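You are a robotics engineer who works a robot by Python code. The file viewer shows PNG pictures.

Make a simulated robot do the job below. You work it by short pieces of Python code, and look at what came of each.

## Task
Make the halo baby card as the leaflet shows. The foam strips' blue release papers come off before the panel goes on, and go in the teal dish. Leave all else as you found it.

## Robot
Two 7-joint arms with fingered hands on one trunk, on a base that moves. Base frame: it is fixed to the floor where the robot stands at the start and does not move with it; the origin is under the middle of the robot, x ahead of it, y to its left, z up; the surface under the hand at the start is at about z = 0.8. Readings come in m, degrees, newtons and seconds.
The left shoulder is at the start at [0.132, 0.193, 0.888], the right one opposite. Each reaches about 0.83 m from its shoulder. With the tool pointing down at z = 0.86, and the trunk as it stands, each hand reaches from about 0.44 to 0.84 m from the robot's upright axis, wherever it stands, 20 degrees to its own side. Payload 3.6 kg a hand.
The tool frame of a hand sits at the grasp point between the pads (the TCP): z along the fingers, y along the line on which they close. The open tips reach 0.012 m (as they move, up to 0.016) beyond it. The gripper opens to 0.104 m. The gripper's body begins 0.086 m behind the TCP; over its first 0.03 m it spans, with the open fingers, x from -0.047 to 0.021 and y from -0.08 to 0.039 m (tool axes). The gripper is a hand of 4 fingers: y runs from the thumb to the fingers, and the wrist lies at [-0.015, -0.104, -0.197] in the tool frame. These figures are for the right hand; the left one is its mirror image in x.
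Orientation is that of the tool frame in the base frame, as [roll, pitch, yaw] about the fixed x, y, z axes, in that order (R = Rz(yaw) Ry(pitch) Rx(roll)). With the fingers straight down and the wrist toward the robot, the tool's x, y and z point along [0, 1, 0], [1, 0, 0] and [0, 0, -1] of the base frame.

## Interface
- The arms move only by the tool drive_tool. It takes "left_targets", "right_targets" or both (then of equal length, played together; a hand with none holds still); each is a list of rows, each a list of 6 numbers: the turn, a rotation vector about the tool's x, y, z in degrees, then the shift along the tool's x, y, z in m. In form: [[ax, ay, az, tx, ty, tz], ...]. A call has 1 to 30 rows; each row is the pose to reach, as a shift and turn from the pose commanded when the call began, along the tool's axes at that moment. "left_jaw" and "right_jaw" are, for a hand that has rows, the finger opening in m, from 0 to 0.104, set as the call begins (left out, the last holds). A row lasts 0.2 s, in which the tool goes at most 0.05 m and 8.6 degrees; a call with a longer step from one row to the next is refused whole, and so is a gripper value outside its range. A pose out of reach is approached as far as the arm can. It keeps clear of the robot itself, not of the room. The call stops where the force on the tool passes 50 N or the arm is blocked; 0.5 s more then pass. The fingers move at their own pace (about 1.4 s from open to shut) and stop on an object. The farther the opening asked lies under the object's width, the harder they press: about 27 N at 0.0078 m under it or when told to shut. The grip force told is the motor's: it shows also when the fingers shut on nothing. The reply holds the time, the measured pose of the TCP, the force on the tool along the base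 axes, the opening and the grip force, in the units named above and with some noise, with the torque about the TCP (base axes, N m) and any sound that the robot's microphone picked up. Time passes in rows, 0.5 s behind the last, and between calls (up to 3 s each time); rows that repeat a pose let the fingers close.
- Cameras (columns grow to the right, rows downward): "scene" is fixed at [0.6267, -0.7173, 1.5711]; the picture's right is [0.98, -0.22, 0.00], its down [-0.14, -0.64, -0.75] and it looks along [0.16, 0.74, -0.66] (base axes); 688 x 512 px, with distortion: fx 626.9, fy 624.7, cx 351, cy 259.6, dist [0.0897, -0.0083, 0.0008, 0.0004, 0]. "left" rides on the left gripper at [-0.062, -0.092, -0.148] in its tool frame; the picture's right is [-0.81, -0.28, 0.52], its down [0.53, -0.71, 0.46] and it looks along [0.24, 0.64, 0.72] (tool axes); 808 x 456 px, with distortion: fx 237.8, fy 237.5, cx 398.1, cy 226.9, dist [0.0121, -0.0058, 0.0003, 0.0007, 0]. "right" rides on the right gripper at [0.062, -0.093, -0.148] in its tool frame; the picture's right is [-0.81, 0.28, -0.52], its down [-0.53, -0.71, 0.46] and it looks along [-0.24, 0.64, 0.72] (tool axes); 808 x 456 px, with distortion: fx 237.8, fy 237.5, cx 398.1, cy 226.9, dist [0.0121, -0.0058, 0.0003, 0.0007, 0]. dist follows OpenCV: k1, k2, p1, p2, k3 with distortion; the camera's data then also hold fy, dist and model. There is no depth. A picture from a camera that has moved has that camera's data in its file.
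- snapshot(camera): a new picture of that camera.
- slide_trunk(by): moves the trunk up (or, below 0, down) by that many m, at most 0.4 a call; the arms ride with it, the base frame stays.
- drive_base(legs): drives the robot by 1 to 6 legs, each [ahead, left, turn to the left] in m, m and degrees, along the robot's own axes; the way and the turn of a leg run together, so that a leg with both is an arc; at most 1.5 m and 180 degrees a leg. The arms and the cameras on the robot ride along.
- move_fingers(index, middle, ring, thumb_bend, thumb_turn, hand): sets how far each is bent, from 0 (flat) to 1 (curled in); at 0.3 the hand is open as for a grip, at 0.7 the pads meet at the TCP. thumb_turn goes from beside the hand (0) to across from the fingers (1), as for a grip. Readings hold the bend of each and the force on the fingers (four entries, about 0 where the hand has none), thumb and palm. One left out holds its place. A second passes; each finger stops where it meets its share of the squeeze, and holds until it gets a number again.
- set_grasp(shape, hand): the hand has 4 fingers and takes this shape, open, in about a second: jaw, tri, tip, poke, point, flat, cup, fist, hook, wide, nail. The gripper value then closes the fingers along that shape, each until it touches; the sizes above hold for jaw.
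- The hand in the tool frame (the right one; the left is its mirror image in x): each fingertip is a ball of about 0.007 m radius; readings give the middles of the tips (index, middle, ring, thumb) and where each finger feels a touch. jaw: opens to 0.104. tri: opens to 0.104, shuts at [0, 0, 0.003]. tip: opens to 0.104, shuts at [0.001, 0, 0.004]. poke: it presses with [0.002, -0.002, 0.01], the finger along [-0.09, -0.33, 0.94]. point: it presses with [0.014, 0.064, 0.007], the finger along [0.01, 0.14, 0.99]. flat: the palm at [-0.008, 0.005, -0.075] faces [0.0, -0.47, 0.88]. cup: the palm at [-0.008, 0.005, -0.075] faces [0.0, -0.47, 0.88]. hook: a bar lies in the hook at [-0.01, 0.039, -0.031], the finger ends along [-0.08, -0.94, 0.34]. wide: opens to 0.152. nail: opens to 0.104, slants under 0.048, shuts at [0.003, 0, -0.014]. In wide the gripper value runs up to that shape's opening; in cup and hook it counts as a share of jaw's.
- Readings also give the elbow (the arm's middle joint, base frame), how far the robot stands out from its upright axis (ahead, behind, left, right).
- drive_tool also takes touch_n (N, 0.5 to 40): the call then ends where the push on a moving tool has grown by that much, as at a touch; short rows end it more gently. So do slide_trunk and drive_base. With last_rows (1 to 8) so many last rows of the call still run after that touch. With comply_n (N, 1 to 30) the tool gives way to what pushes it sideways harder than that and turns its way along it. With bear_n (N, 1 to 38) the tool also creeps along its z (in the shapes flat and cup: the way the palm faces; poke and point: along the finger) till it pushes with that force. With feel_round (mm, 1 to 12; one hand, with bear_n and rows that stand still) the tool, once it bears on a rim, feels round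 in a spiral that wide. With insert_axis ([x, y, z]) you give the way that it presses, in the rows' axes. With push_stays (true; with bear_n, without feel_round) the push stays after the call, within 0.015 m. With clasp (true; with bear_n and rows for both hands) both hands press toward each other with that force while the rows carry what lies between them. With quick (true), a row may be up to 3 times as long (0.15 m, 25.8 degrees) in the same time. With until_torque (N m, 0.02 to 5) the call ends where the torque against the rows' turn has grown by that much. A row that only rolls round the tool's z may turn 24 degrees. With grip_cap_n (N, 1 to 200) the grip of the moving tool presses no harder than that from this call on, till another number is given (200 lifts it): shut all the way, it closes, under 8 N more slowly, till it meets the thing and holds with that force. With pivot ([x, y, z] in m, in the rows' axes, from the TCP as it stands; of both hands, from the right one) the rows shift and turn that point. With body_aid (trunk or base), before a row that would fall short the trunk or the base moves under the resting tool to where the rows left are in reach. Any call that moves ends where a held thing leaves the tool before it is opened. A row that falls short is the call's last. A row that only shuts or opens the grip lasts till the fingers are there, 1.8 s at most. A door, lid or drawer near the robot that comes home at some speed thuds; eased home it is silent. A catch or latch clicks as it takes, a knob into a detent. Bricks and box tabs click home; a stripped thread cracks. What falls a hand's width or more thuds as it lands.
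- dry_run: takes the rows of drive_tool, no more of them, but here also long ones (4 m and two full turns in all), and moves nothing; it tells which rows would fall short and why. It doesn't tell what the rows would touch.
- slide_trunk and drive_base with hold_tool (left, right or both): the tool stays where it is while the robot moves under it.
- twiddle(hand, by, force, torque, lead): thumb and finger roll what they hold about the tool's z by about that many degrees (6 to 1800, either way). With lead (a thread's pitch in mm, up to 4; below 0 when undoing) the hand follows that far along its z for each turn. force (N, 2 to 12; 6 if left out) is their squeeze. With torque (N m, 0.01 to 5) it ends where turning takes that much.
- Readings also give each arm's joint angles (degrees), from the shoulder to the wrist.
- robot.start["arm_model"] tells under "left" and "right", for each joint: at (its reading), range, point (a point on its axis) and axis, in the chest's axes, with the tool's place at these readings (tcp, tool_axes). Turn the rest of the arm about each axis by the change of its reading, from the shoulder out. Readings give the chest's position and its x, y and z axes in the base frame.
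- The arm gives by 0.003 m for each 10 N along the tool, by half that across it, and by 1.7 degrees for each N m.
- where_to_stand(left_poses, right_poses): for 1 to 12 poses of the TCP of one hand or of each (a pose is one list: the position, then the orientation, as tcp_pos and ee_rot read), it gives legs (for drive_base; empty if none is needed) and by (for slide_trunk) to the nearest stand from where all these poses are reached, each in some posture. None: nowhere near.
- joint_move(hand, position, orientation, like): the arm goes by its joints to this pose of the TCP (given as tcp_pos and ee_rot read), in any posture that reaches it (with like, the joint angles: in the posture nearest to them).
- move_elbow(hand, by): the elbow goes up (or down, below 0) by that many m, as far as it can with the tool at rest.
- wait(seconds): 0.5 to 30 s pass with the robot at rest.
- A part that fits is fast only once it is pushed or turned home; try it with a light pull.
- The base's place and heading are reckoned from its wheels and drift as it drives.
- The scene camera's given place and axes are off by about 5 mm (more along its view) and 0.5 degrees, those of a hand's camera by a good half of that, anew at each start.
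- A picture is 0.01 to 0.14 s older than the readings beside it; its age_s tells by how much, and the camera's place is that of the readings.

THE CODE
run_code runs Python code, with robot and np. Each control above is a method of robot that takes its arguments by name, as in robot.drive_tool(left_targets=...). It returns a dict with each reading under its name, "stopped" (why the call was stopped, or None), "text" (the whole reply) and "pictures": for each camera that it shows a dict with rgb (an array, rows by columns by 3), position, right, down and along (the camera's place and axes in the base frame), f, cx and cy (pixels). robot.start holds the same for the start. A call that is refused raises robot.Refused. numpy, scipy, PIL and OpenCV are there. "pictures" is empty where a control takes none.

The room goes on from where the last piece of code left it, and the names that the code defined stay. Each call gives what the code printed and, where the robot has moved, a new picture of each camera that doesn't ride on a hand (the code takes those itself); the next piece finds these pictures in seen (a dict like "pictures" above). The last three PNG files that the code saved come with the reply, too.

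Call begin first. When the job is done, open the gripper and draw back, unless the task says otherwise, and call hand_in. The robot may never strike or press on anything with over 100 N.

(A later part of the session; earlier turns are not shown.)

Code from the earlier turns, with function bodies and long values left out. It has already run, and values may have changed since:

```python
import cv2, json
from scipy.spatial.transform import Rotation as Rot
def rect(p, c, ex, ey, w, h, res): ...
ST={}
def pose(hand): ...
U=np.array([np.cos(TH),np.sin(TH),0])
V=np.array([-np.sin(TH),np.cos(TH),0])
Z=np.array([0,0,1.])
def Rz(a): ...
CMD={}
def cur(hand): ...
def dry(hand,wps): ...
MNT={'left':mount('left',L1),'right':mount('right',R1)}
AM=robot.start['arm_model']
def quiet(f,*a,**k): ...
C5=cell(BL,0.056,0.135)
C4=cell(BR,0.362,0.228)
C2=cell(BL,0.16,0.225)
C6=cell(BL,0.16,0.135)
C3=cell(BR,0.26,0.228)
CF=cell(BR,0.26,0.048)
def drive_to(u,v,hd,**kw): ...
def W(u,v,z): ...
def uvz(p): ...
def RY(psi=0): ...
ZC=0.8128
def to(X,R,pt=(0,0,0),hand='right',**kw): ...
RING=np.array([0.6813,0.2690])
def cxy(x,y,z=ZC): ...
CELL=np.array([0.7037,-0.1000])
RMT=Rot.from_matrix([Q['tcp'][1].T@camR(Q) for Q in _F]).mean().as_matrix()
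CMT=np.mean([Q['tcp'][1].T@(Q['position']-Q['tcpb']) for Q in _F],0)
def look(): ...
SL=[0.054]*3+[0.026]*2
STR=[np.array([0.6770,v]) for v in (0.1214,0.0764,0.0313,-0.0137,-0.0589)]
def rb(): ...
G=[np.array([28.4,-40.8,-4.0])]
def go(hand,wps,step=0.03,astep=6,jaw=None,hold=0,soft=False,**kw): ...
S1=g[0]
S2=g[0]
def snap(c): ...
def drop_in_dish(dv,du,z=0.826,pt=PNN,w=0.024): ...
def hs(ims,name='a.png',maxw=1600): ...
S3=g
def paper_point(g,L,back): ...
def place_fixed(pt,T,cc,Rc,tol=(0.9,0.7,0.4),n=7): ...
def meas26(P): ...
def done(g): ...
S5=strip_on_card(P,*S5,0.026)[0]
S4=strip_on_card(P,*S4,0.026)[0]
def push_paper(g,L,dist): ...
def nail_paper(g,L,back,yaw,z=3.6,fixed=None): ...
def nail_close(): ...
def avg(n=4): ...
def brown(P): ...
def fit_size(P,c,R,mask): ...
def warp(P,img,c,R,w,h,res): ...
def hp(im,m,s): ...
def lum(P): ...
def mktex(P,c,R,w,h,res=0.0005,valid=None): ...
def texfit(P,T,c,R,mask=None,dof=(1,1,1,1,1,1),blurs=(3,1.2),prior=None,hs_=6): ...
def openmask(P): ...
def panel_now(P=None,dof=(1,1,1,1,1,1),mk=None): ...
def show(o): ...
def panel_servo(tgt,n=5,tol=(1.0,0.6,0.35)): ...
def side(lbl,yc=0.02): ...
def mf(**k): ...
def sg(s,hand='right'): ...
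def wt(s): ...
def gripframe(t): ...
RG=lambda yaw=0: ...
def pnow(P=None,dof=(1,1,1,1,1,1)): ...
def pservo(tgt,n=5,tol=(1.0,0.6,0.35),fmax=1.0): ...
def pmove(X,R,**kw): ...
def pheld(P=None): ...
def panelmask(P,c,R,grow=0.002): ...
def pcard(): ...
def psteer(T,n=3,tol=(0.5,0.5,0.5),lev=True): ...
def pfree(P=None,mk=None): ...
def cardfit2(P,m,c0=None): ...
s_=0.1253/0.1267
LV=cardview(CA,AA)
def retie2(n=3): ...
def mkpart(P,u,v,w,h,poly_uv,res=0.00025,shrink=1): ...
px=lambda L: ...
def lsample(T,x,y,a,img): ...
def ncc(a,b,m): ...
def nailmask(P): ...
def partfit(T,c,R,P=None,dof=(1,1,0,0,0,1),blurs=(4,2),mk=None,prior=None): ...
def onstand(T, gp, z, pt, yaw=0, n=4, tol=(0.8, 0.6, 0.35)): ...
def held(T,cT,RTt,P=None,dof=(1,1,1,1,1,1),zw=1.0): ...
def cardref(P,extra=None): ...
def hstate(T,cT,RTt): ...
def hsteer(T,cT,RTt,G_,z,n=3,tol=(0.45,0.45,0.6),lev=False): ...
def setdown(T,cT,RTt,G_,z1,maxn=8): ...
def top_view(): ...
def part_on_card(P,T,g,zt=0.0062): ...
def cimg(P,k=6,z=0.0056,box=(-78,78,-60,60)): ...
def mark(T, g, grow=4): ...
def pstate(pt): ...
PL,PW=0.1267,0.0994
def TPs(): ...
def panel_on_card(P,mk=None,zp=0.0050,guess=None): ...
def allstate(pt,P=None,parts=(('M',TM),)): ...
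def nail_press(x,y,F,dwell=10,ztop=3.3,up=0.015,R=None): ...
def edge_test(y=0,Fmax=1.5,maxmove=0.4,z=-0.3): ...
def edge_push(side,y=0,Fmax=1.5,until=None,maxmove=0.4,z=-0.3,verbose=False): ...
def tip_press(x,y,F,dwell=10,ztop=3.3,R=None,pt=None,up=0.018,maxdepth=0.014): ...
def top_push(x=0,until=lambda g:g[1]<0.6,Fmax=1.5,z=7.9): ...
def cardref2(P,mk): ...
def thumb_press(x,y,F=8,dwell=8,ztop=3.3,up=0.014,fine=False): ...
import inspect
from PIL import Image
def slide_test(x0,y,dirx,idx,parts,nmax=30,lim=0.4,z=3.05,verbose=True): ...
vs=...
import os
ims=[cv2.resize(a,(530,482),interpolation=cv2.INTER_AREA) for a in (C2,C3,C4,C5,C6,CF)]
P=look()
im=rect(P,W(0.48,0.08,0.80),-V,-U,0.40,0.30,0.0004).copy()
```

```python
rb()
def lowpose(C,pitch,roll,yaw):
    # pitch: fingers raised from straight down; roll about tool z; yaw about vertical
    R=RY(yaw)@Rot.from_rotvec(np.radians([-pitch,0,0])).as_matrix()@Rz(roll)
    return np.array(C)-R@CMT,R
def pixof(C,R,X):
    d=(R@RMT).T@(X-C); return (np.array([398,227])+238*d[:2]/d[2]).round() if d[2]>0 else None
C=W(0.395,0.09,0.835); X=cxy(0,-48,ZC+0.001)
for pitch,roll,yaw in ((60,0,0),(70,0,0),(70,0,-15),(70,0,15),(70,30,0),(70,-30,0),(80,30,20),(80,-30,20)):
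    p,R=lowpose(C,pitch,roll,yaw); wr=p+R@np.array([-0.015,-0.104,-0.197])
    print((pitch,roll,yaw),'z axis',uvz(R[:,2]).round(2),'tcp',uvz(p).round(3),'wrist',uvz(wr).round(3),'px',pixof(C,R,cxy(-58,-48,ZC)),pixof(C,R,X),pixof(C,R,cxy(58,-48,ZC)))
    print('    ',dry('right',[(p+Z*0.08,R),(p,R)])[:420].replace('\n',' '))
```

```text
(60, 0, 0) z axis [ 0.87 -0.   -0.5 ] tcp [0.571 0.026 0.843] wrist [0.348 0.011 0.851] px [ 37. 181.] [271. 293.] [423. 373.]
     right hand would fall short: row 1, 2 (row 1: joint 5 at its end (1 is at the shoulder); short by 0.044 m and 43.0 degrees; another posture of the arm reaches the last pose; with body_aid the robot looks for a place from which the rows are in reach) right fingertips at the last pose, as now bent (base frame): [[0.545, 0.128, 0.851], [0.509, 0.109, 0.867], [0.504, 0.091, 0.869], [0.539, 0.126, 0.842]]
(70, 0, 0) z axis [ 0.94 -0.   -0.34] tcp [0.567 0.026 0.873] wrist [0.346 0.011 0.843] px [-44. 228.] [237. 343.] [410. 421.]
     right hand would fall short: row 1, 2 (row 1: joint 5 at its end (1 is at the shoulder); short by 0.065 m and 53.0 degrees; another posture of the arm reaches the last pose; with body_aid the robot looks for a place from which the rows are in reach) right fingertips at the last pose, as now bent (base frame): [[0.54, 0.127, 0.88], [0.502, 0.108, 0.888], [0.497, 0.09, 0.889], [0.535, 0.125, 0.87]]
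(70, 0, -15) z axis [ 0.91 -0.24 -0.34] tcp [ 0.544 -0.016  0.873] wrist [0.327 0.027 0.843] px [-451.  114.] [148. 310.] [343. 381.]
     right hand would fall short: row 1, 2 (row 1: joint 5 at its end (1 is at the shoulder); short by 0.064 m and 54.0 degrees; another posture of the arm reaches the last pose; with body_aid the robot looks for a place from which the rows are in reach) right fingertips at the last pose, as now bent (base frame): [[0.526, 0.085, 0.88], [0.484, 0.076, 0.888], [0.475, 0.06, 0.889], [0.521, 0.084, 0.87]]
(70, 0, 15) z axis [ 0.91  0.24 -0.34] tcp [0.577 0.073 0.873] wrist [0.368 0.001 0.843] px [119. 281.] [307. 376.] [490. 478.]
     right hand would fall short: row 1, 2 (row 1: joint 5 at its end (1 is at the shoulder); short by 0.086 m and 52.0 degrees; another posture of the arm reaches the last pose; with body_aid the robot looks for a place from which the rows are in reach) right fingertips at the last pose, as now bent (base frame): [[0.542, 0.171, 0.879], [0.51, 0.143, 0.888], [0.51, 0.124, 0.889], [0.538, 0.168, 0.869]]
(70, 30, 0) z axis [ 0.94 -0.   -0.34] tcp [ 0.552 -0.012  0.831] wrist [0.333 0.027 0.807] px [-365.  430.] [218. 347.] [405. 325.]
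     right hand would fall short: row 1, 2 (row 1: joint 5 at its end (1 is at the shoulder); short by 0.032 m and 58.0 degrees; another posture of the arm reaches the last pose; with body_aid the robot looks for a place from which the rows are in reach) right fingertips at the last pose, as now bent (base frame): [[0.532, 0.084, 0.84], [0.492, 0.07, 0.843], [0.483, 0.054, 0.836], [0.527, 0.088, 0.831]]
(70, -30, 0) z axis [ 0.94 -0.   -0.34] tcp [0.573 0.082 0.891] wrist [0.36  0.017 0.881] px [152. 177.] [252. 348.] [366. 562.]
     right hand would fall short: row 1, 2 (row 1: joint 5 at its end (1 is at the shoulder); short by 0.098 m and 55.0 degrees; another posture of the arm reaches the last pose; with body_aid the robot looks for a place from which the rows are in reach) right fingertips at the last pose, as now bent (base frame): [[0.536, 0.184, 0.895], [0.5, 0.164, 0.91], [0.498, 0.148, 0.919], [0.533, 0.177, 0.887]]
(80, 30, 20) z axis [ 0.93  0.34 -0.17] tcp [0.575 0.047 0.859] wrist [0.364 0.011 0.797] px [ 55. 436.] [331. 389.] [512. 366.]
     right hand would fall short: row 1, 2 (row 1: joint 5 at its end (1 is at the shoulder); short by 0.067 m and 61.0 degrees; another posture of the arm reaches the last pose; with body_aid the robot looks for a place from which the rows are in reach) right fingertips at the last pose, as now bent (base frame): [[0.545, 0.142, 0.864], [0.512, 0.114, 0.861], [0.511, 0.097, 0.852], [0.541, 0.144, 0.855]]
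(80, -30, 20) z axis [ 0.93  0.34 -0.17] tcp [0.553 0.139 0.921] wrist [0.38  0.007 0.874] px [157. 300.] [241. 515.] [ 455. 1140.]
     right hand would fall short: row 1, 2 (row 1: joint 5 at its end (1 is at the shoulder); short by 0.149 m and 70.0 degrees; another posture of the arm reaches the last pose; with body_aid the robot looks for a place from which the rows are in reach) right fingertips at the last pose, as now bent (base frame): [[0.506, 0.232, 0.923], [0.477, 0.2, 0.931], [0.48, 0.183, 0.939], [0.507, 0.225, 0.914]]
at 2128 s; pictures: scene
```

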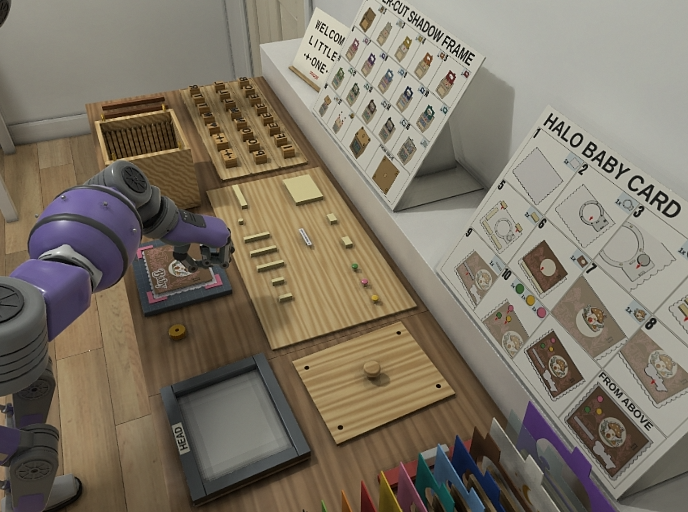

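```python
cL,RcL=MNT['left']; print(cL,RcL.round(2), AM['left']['range'])
def lowposeL(C,pitch,roll,yaw):
    R=RY(yaw)@Rot.from_rotvec(np.radians([-pitch,0,0])).as_matrix()@Rz(roll)
    return np.array(C)-R@cL,R
def pixL(C,R,X):
    d=(R@RcL).T@(X-C); return (np.array([398,227])+238*d[:2]/d[2]).round() if d[2]>0 else None
C=W(0.395,0.11,0.835)
for pitch,roll,yaw in ((60,15,0),(70,0,0),(70,0,-15),(70,15,-15),(65,20,-25)):
    p,R=lowposeL(C,pitch,roll,yaw); wr=p+R@np.array([0.015,-0.104,-0.197])
    print((pitch,roll,yaw),'z axis',uvz(R[:,2]).round(2),'tcp',uvz(p).round(3),'wrist',uvz(wr).round(3),'px',pixL(C,R,cxy(-58,-48,ZC)),pixL(C,R,X),pixL(C,R,cxy(58,-48,ZC)))
    print('    ',dry('left',[(p+Z*0.25,R),(p+Z*0.08,R),(p,R)])[:330].replace('\n',' '))
```

```text
[-0.0632 -0.0912 -0.1509] [[-0.81  0.53  0.25]
 [-0.28 -0.72  0.64]
 [ 0.52  0.45  0.73]] [[-66.0, 170.0], [-23.0, 147.0], [-147.0, 147.0], [2.0, 144.0], [-164.0, 164.0], [-115.0, 115.0], [-172.0, 172.0]]
(60, 15, 0) z axis [ 0.87 -0.   -0.5 ] tcp [0.578 0.147 0.85 ] wrist [0.359 0.189 0.865] px [406. 397.] [544. 267.] [703. 127.]
     left hand would fall short: row 1, 2, 3 (row 1: joint 4 at its end (1 is at the shoulder); short by 0.201 m and 27.0 degrees; another posture of the arm reaches the last pose; with body_aid the robot looks for a place from which the rows are in reach) left fingertips at the last pose, as now bent (base frame): [[0.535, 0.241, 0.
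(70, 0, 0) z axis [ 0.94 -0.   -0.34] tcp [0.568 0.173 0.869] wrist [0.347 0.188 0.839] px [423. 403.] [615. 317.] [937. 188.]
     left hand would fall short: row 1, 2, 3 (row 1: joint 4 at its end (1 is at the shoulder); short by 0.223 m and 35.0 degrees; another posture of the arm reaches the last pose; with body_aid the robot looks for a place from which the rows are in reach) left fingertips at the last pose, as now bent (base frame): [[0.519, 0.267, 0.
(70, 0, -15) z axis [ 0.91 -0.24 -0.34] tcp [0.578 0.126 0.869] wrist [0.369 0.198 0.839] px [352. 450.] [534. 350.] [723. 256.]
     left hand would fall short: row 1, 2, 3 (row 1: joint 4 at its end (1 is at the shoulder); short by 0.231 m and 34.0 degrees; another posture of the arm reaches the last pose; with body_aid the robot looks for a place from which the rows are in reach) left fingertips at the last pose, as now bent (base frame): [[0.536, 0.225, 0.
(70, 15, -15) z axis [ 0.91 -0.24 -0.34] tcp [0.576 0.1   0.882] wrist [0.376 0.197 0.858] px [367. 535.] [531. 357.] [657. 230.]
     left hand would fall short: row 1, 2, 3 (row 1: joint 4 at its end (1 is at the shoulder); short by 0.233 m and 34.0 degrees; another posture of the arm reaches the last pose; with body_aid the robot looks for a place from which the rows are in reach) left fingertips at the last pose, as now bent (base frame): [[0.538, 0.197, 0.
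(65, 20, -25) z axis [ 0.82 -0.38 -0.42] tcp [0.572 0.059 0.868] wrist [0.396 0.196 0.868] px [304. 633.] [476. 376.] [566. 251.]
     left hand would fall short: row 1 (row 1: joint 4 at its end (1 is at the shoulder); short by 0.219 m and 31.0 degrees; another posture of the arm reaches the last pose; with body_aid the robot looks for a place from which the rows are in reach) left fingertips at the last pose, as now bent (base frame): [[0.541, 0.156, 0.88], [
at 2128 s; pictures: scene
```

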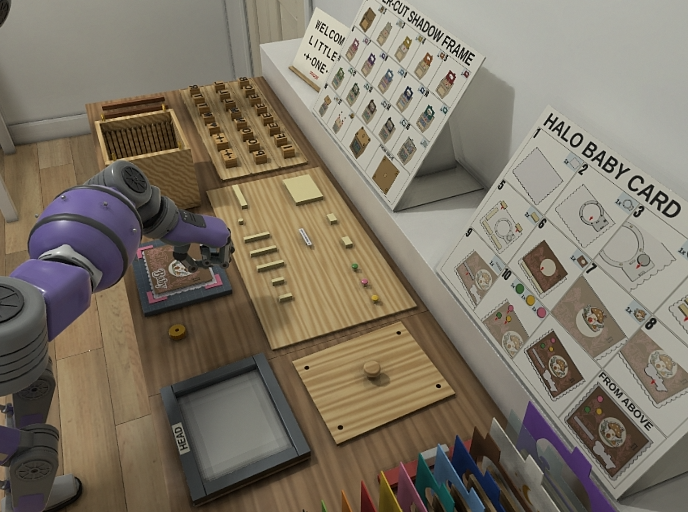

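```python
BASE1=[*uvz([*ST['robot x, y, heading'][:2],0])[:2],ST['robot x, y, heading'][2]]; print(BASE1)
to(W(0.62,-0.08,0.92),RY(0)); 
drive_to(BASE1[0]-0.17,BASE1[1],BASE1[2])
print('left',uvz(pose('left')[0]),'right',uvz(pose('right')[0]))
C=W(0.39,0.10,0.835)
for pitch,roll,yaw in ((62,15,-5),(65,20,-15)):
    p,R=lowposeL(C,pitch,roll,yaw); wr=p+R@np.array([0.015,-0.104,-0.197])
    print((pitch,roll,yaw),'z axis',uvz(R[:,2]).round(2),'tcp',uvz(p).round(3),'wrist',uvz(wr).round(3),'px',pixL(C,R,cxy(-58,-48,ZC)),pixL(C,R,X),pixL(C,R,cxy(58,-48,ZC)))
    print('    ',dry('left',[(p+Z*0.28+V*0.15,R),(p+Z*0.22,R),(p+Z*0.08,R),(p,R)])[:330].replace('\n',' '))
```

```text
[np.float64(0.07554977684029159), np.float64(0.1763397270755439), np.float64(10.360036614599869)]
None [np.float64(-0.11968521000990258), np.float64(0.1558766107532179), np.float64(10.360036614599869)]
left [0.3916 0.612  1.1785] right [ 0.4492 -0.0803  0.9196]
(62, 15, -5) z axis [ 0.88 -0.08 -0.47] tcp [0.575 0.121 0.856] wrist [0.36  0.182 0.864] px [373. 441.] [504. 311.] [638. 189.]
     every row is in reach left fingertips at the last pose, as now bent (base frame): [[0.538, 0.215, 0.868], [0.502, 0.228, 0.876], [0.495, 0.243, 0.88], [0.527, 0.22, 0.853]]
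(65, 20, -15) z axis [ 0.88 -0.23 -0.42] tcp [0.573 0.08  0.868] wrist [0.376 0.184 0.868] px [337. 556.] [481. 363.] [584. 236.]
     every row is in reach left fingertips at the last pose, as now bent (base frame): [[0.542, 0.175, 0.879], [0.509, 0.194, 0.886], [0.504, 0.211, 0.892], [0.533, 0.183, 0.864]]
at 2131 s; pictures: scene
```

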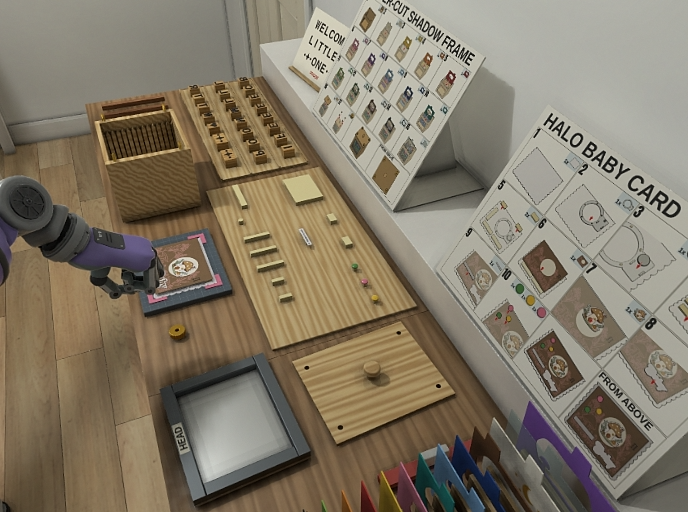

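```python
CMD.clear(); rb(); to(W(0.55,-0.03,0.92),RY(0)); retie2()
to(W(0.55,-0.03,0.93),RY(0)); to(W(0.55,-0.20,0.96),RY(0))
LP0=pose('left')
C=W(0.39,0.10,0.835); p,R=lowposeL(C,65,18,-10); LLOW=(p,R)
quiet(go,'left',[(p+Z*0.28+V*0.15,R),(p+Z*0.22,R),(p+Z*0.08,R)],hold=2)
print(uvz(pose('left')[0]),uvz(ST['left_elbow']),ST['left_joint angles'])
Q=snap('left'); Image.fromarray(Q['rgb']).resize((1600,903)).save('a.png')
```

```text
0.73 (array([-1.15, -0.7 ,  0.4 ]), 0.986, 306) [ 0.7183 -2.1822 -0.3508] 0.10384635373247851
0.73 (array([-1.16, -0.68,  0.39]), 0.986, 306) [ 0.4435 -1.6277  0.7591] -0.01966341731826582
0.73 (array([-1.18, -0.66,  0.41]), 0.985, 307) [ 0.0629 -2.0245  0.5153] 0.1270062370361547
COR [0.     0.     0.0896] [-0.0001  0.0012  0.    ] base [-0.091   0.1773  0.    ] 10.289640223449748
[0.5753 0.1027 0.9474] [0.1378 0.3443 0.8669] [55.3, -1.4, -33.5, 89.4, -43.6, -18.5, 35.9]
at 2145 s; pictures: scene, a.png
```

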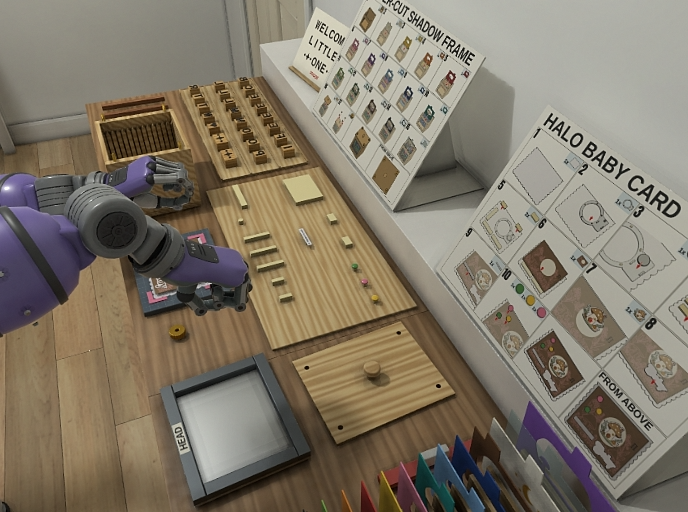

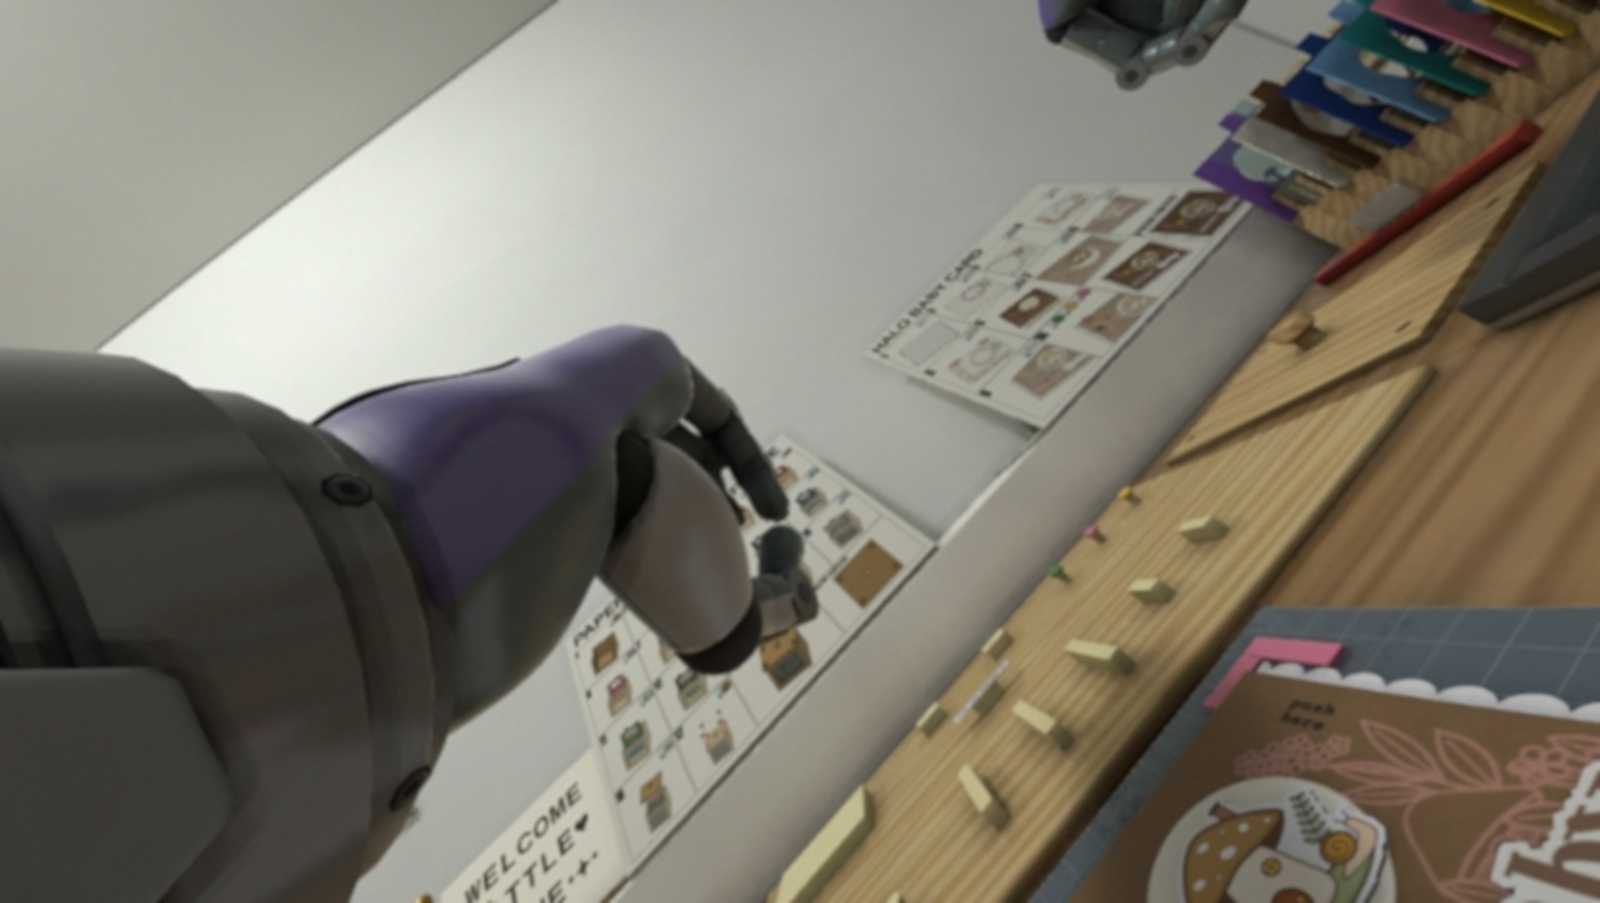

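```python
p,R=LLOW
quiet(go,'left',(p+Z*0.03,R),step=0.012,hold=1)
r=quiet(go,'left',(p,R),step=0.005,hold=1,touch_n=3); print(r['stopped'],ST['left_force'])
CMD.pop('left',None); wt(1)
def lavg(n=8):
    Qs=[snap('left') for i in range(n)]; Q=Qs[0]; Q['rgb']=np.mean([q['rgb'] for q in Qs],0).astype(np.uint8); return Q
Q1=lavg(); print(uvz(Q1['position']))
def frontview(Q,y=-46.5,k=10):
    return rect(Q,cxy(0,y,ZC+0.004),-V,-Z,0.156,0.04,0.001/k)
Image.fromarray(Q1['rgb']).resize((1600,903)).save('a.png'); Image.fromarray(np.clip(frontview(Q1)*1.5,0,255).astype(np.uint8)).save('b.png')
```

```text
None [0.6, 0.3, 0.0]
[0.3938 0.1029 0.8321]
at 2149 s; pictures: scene, a.png, b.png
```

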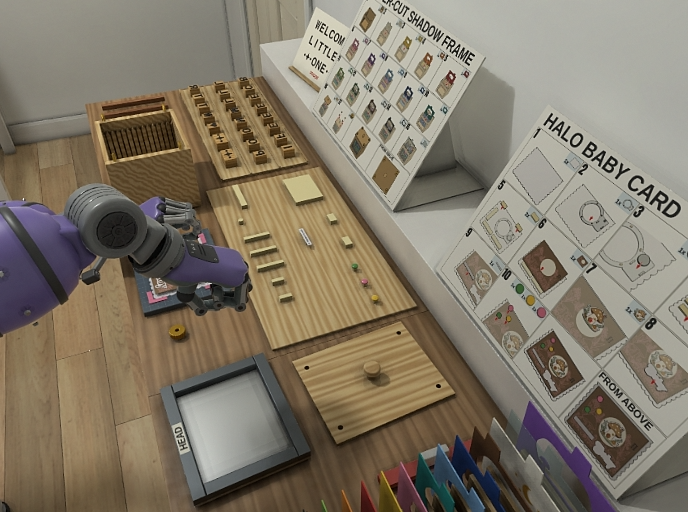

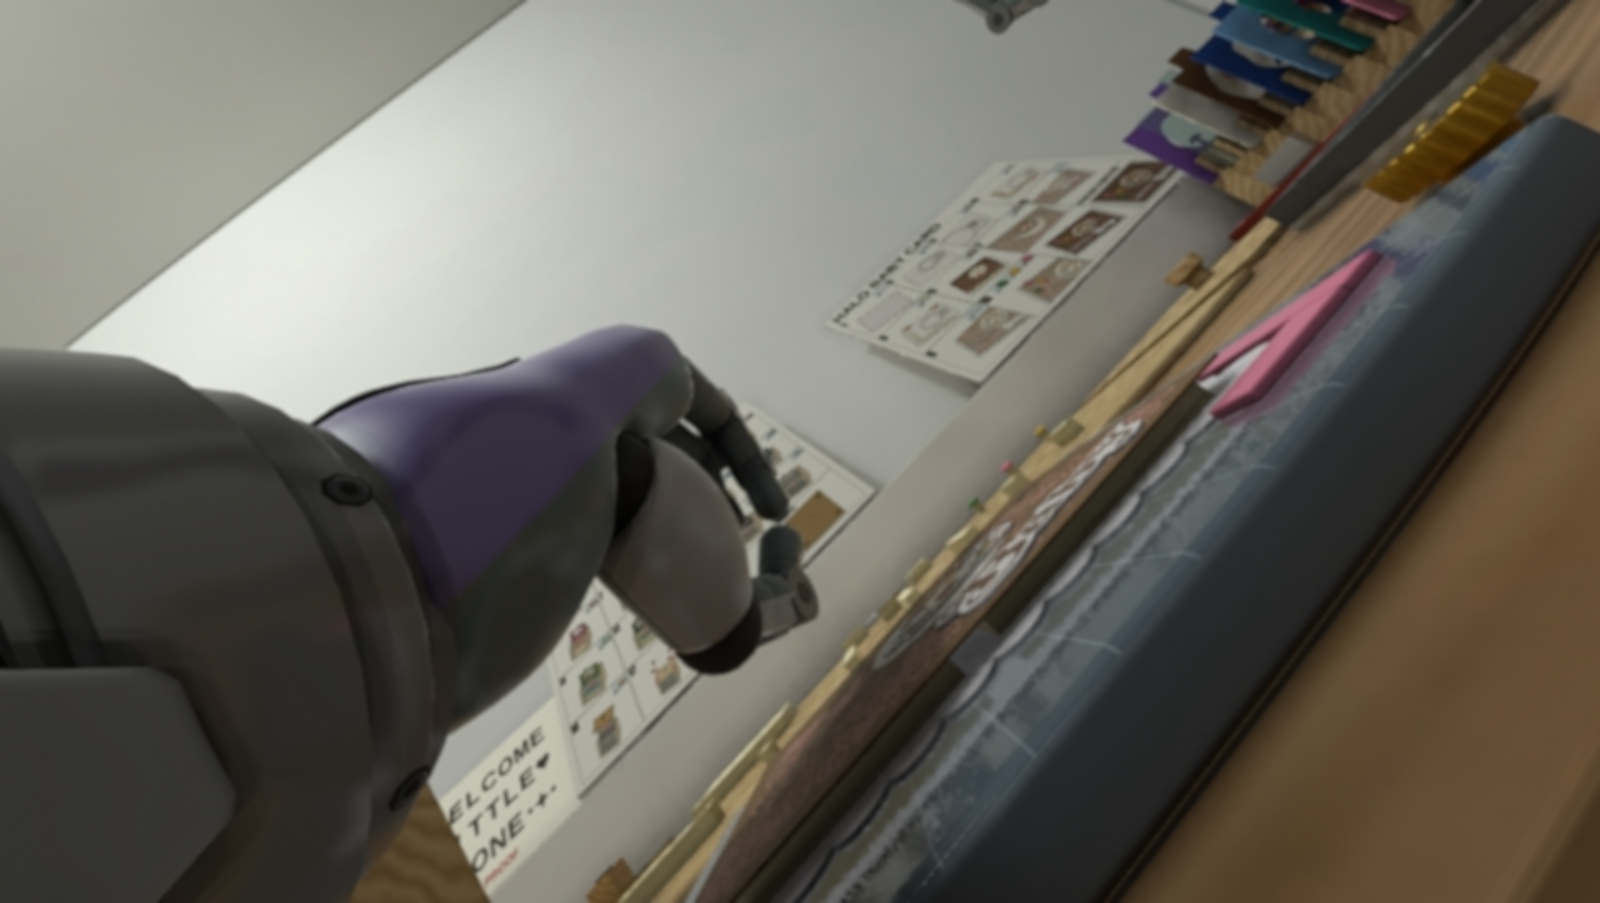

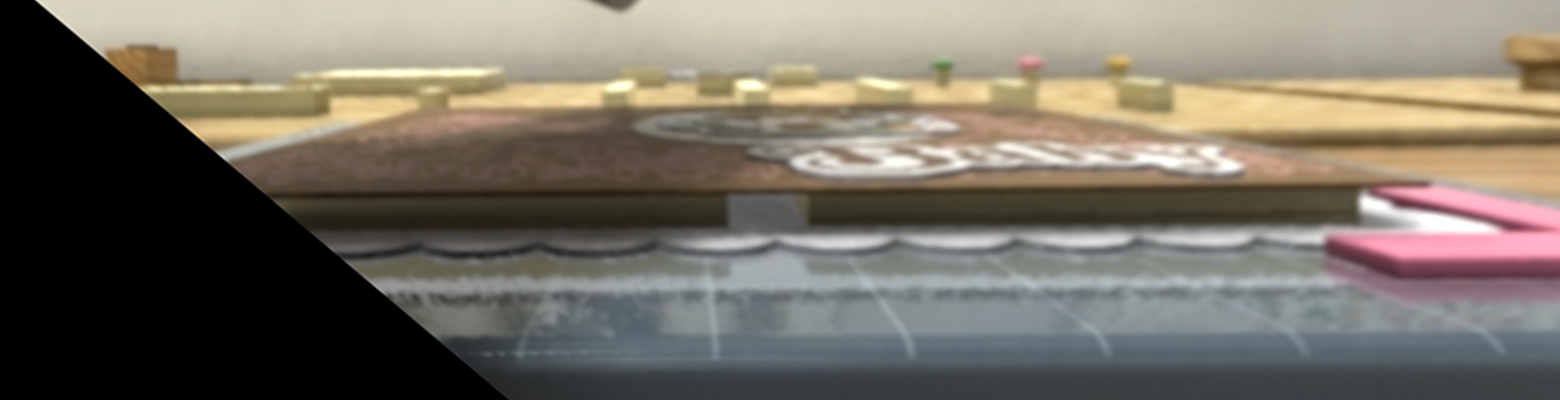

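```python
def lgo(C,pitch,roll,yaw,up=0.04):
    p,R=lowposeL(C,pitch,roll,yaw); p0,R0=cur('left')
    quiet(go,'left',[(p0+Z*up,R0),(p+Z*up,R),(p+Z*0.015,R)],step=0.02,hold=1)
    r=quiet(go,'left',(p,R),step=0.005,hold=1,touch_n=3); CMD.pop('left',None); wt(0.6); Q=lavg(); print(r['stopped'],uvz(Q['position']),uvz(ST['left_elbow'])); return Q
to(W(0.55,-0.30,0.98),RY(0))
C2_=W(0.39,-0.03,0.835); p,R=lowposeL(C2_,68,15,10); print(uvz(p),pixL(C2_,R,cxy(62,-48,ZC)),pixL(C2_,R,cxy(62,45,ZC)),pixL(C2_,R,cxy(0,-48,ZC)))
Q1r=lgo(C2_,68,15,10)
def rightview(Q,x=61.5,k=12):
    return rect(Q,cxy(x,0,ZC+0.003),U,-Z,0.13,0.03,0.001/k)
br=lambda im,g=1.5:np.clip(im*g,0,255).astype(np.uint8)
Image.fromarray(Q1r['rgb']).resize((1600,903)).save('a.png'); Image.fromarray(np.vstack([br(rightview(Q1r)),br(frontview(Q1r))])).save('b.png')
```

```text
Traceback (most recent call last):
  File "code243", line 5, in <module>
    to(W(0.55,-0.30,0.98),RY(0))
    ~~^^^^^^^^^^^^^^^^^^^^^^^^^^
  File "code24", line 12, in to
    return quiet(go,hand,(np.array(X)-R@np.array(pt),R),**kw)
  File "code11", line 11, in quiet
    with contextlib.redirect_stdout(b): r=f(*a,**k)
                                          ~^^^^^^^^
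  File "code75", line 10, in go
    if 'every row' not in t: raise Short(short(t))
                             ^^^^^^^^^^^^^^^^^^^^^
Short: right hand would fall short: row 1 (row 1: joint 7 at its end (1 is at the shoulder); short by 0.041 m and 0.0 degrees; another posture of the arm reaches the last pose; with body_aid the robot looks for a place from which the rows are in reach)
at 2149 s; pictures: scene
```

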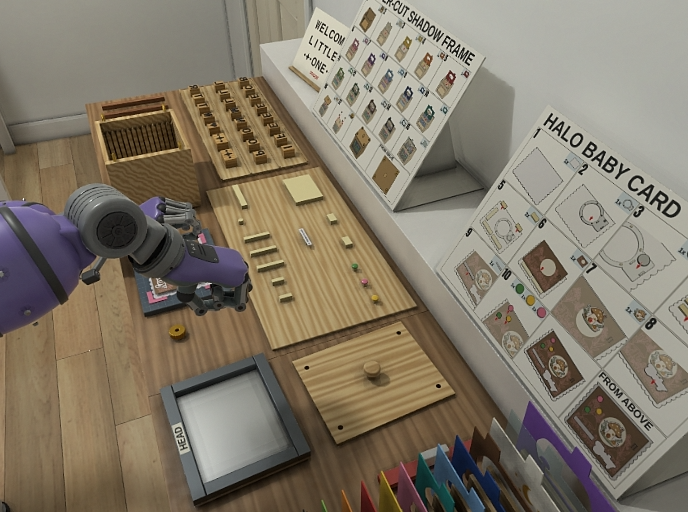

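```python
C2_=W(0.39,-0.03,0.835); p,R=lowposeL(C2_,68,15,10); print(uvz(p),pixL(C2_,R,cxy(62,-48,ZC)),pixL(C2_,R,cxy(62,45,ZC)),pixL(C2_,R,cxy(0,-48,ZC)))
Q1r=lgo(C2_,68,15,10)
def rightview(Q,x=61.5,k=12):
    return rect(Q,cxy(x,0,ZC+0.003),U,-Z,0.13+1e-9,0.03,0.001/k)
br=lambda im,g=1.5:np.clip(im*g,0,255).astype(np.uint8)
Image.fromarray(Q1r['rgb']).resize((1600,903)).save('a.png'); a,b=br(rightview(Q1r)),br(frontview(Q1r)); w=min(a.shape[1],b.shape[1]); Image.fromarray(np.vstack([a[:,:w],b[:,:w]])).save('b.png')
```

```text
[0.5598 0.0379 0.8753] [428. 421.] [469. 334.] [324. 503.]
None [ 0.3901 -0.0266  0.8336] [0.1774 0.2786 0.9091]
at 2153 s; pictures: scene, a.png, b.png
```

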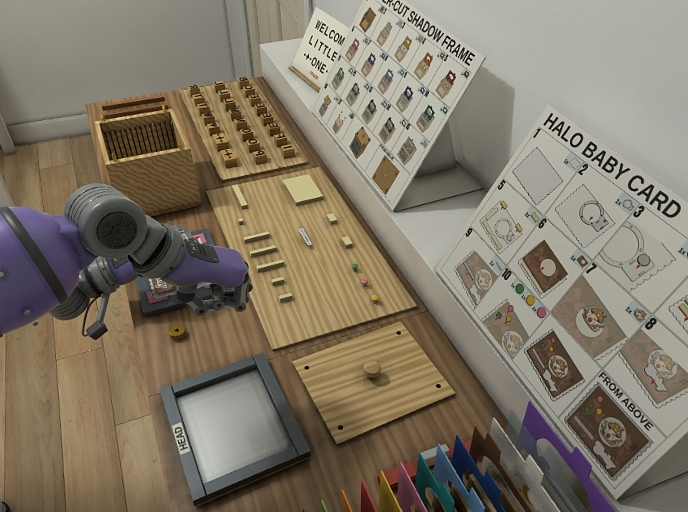

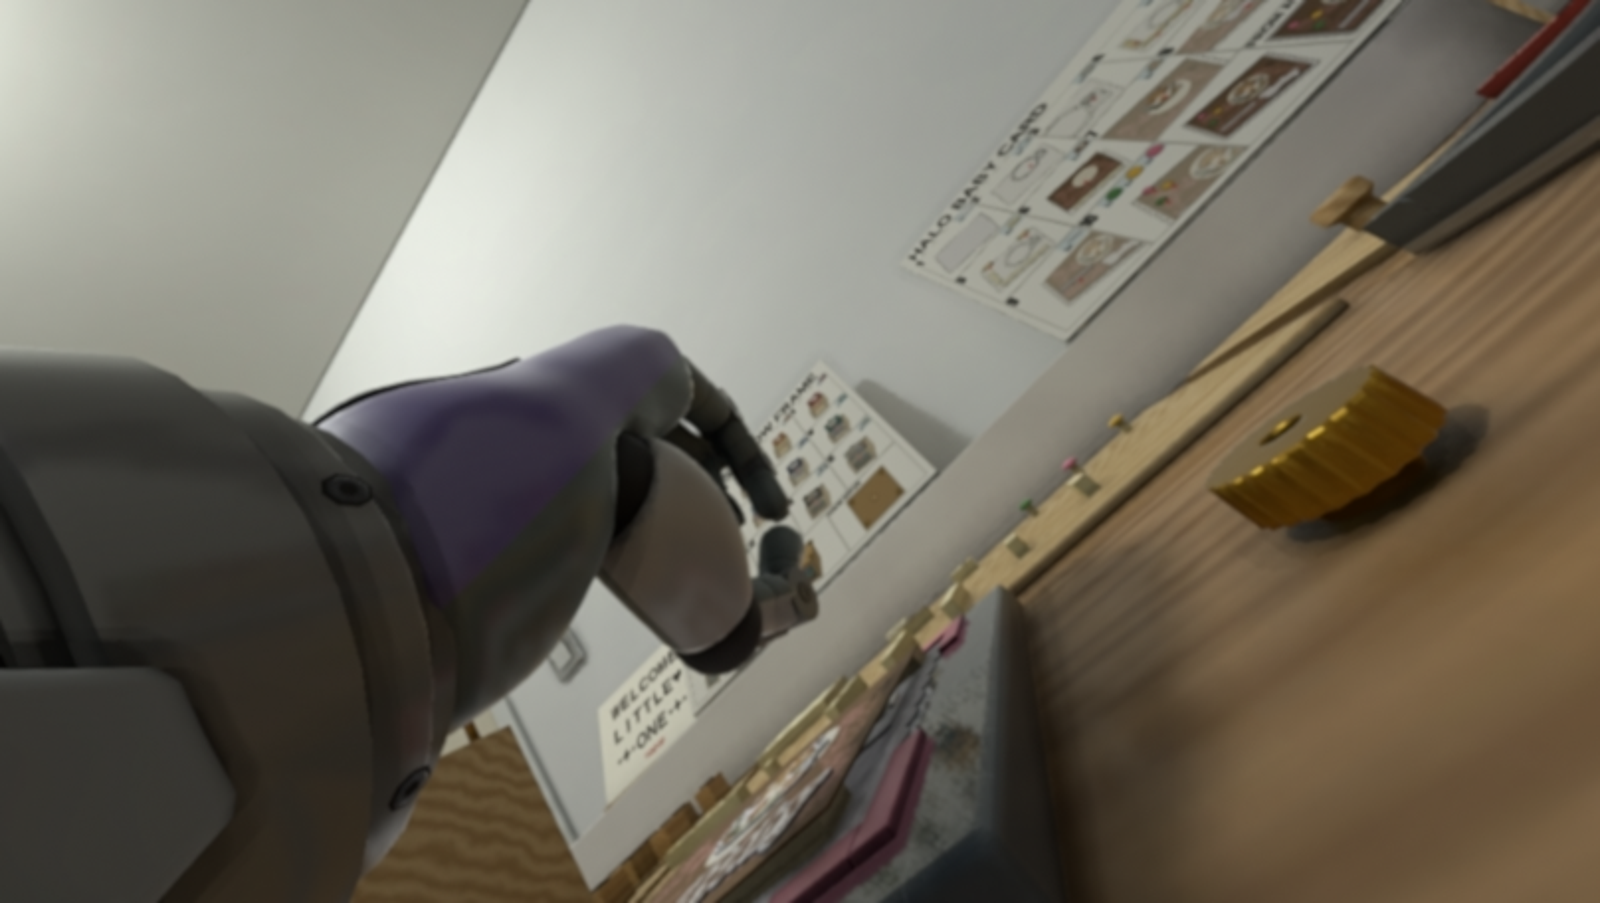

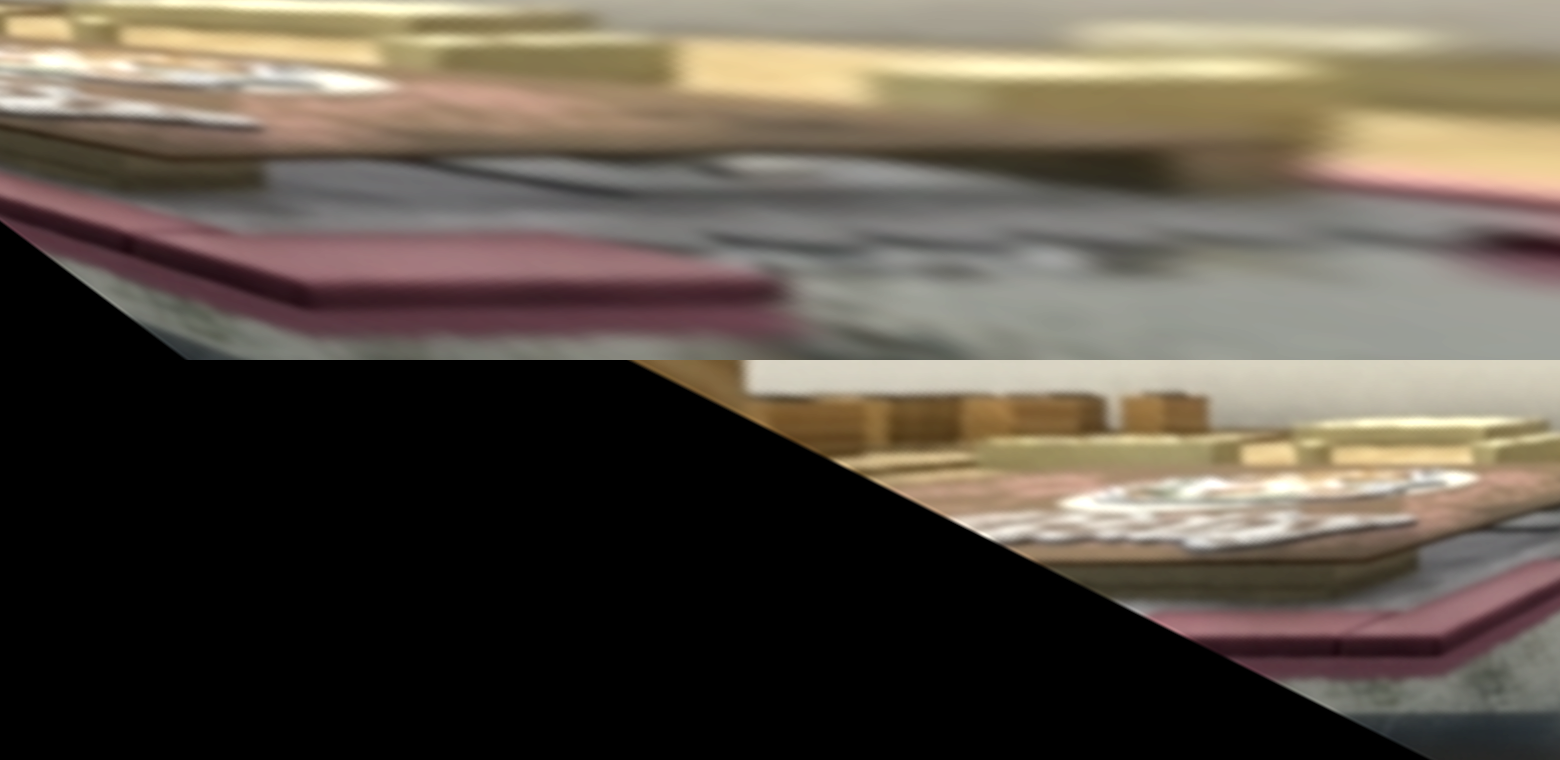

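```python
def boxclear(p,R):
    pts=[((0.015,-0.104,-0.197),0.05),((0.012,-0.06,-0.14),0.045),((0.012,-0.02,-0.09),0.045),((0.012,0.02,-0.06),0.04),((0,0,-0.02),0.025),(tuple(cL),0.02),((0.015,-0.15,-0.28),0.06)]
    out=[]
    for q,r in pts:
        x=uvz(p+R@np.array(q)); d=np.maximum([0.448-x[0],0.277-x[1],x[2]-0.951],0); dt=np.maximum([0.428-x[0],0,x[2]-0.817],0); out.append((np.linalg.norm(d)-r,np.linalg.norm(dt)-r))
    return np.min(out,0).round(3)
C3_=W(0.39,0.215,0.835)
for a in ((75,60,0),(78,70,5),(75,60,-10),(75,50,-10),(80,75,-5)):
    p,R=lowposeL(C3_,*a); print(a,uvz(p).round(3),boxclear(p,R),pixL(C3_,R,cxy(-62,-48,ZC)),pixL(C3_,R,cxy(-62,45,ZC)),pixL(C3_,R,cxy(0,-48,ZC)),dry('left',[(cur('left')[0]+Z*0.04,cur('left')[1]),(p+Z*0.04,R),(p,R)])[:90])
```

```text
(75, 60, 0) [0.562 0.168 0.893] [0.013 0.022] [544. 190.] [513. 268.] [531.  86.] every row is in reach
left fingertips at the last pose, as now bent (base frame): [[0.513,
(78, 70, 5) [0.561 0.166 0.892] [0.025 0.022] [522. 170.] [508. 251.] [492.  73.] every row is in reach
left fingertips at the last pose, as now bent (base frame): [[0.514,
(75, 60, -10) [0.551 0.139 0.893] [0.017 0.022] [542. 238.] [514. 317.] [527. 142.] every row is in reach
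left fingertips at the last pose, as now bent (base frame): [[0.506,
(75, 50, -10) [0.556 0.156 0.899] [0.004 0.022] [567. 236.] [522. 312.] [569. 132.] every row is in reach
left fingertips at the last pose, as now bent (base frame): [[0.508,
(80, 75, -5) [0.546 0.129 0.892] [0.037 0.022] [525. 216.] [521. 299.] [485. 132.] every row is in reach
left fingertips at the last pose, as now bent (base frame): [[0.503,
at 2153 s; pictures: scene
```

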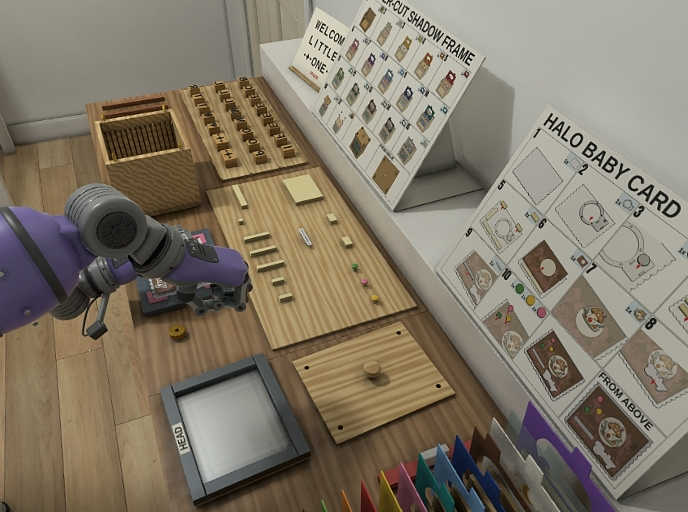

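```python
C1_=W(0.39,0.0926,0.830)
Q1m=lgo(C1_,80,70,15)
Q1l=lgo(C3_,80,75,-5,up=0.02)
def leftview(Q,x=-61.5,k=12):
    return rect(Q,cxy(x,0,ZC+0.003),-U,-Z,0.13+1e-9,0.03,0.001/k)
def vs(*ims): w=min(a.shape[1] for a in ims); return np.vstack([a[:,:w] for a in ims])
Image.fromarray(Q1l['rgb']).resize((1600,903)).save('a.png'); Image.fromarray(br(vs(frontview(Q1m),leftview(Q1l),frontview(Q1l)))).save('b.png')
```

```text
None [0.3916 0.0936 0.8311] [0.2425 0.3836 0.9609]
None [0.3935 0.2184 0.8365] [0.2254 0.4962 0.9809]
at 2161 s; pictures: scene, a.png, b.png
```

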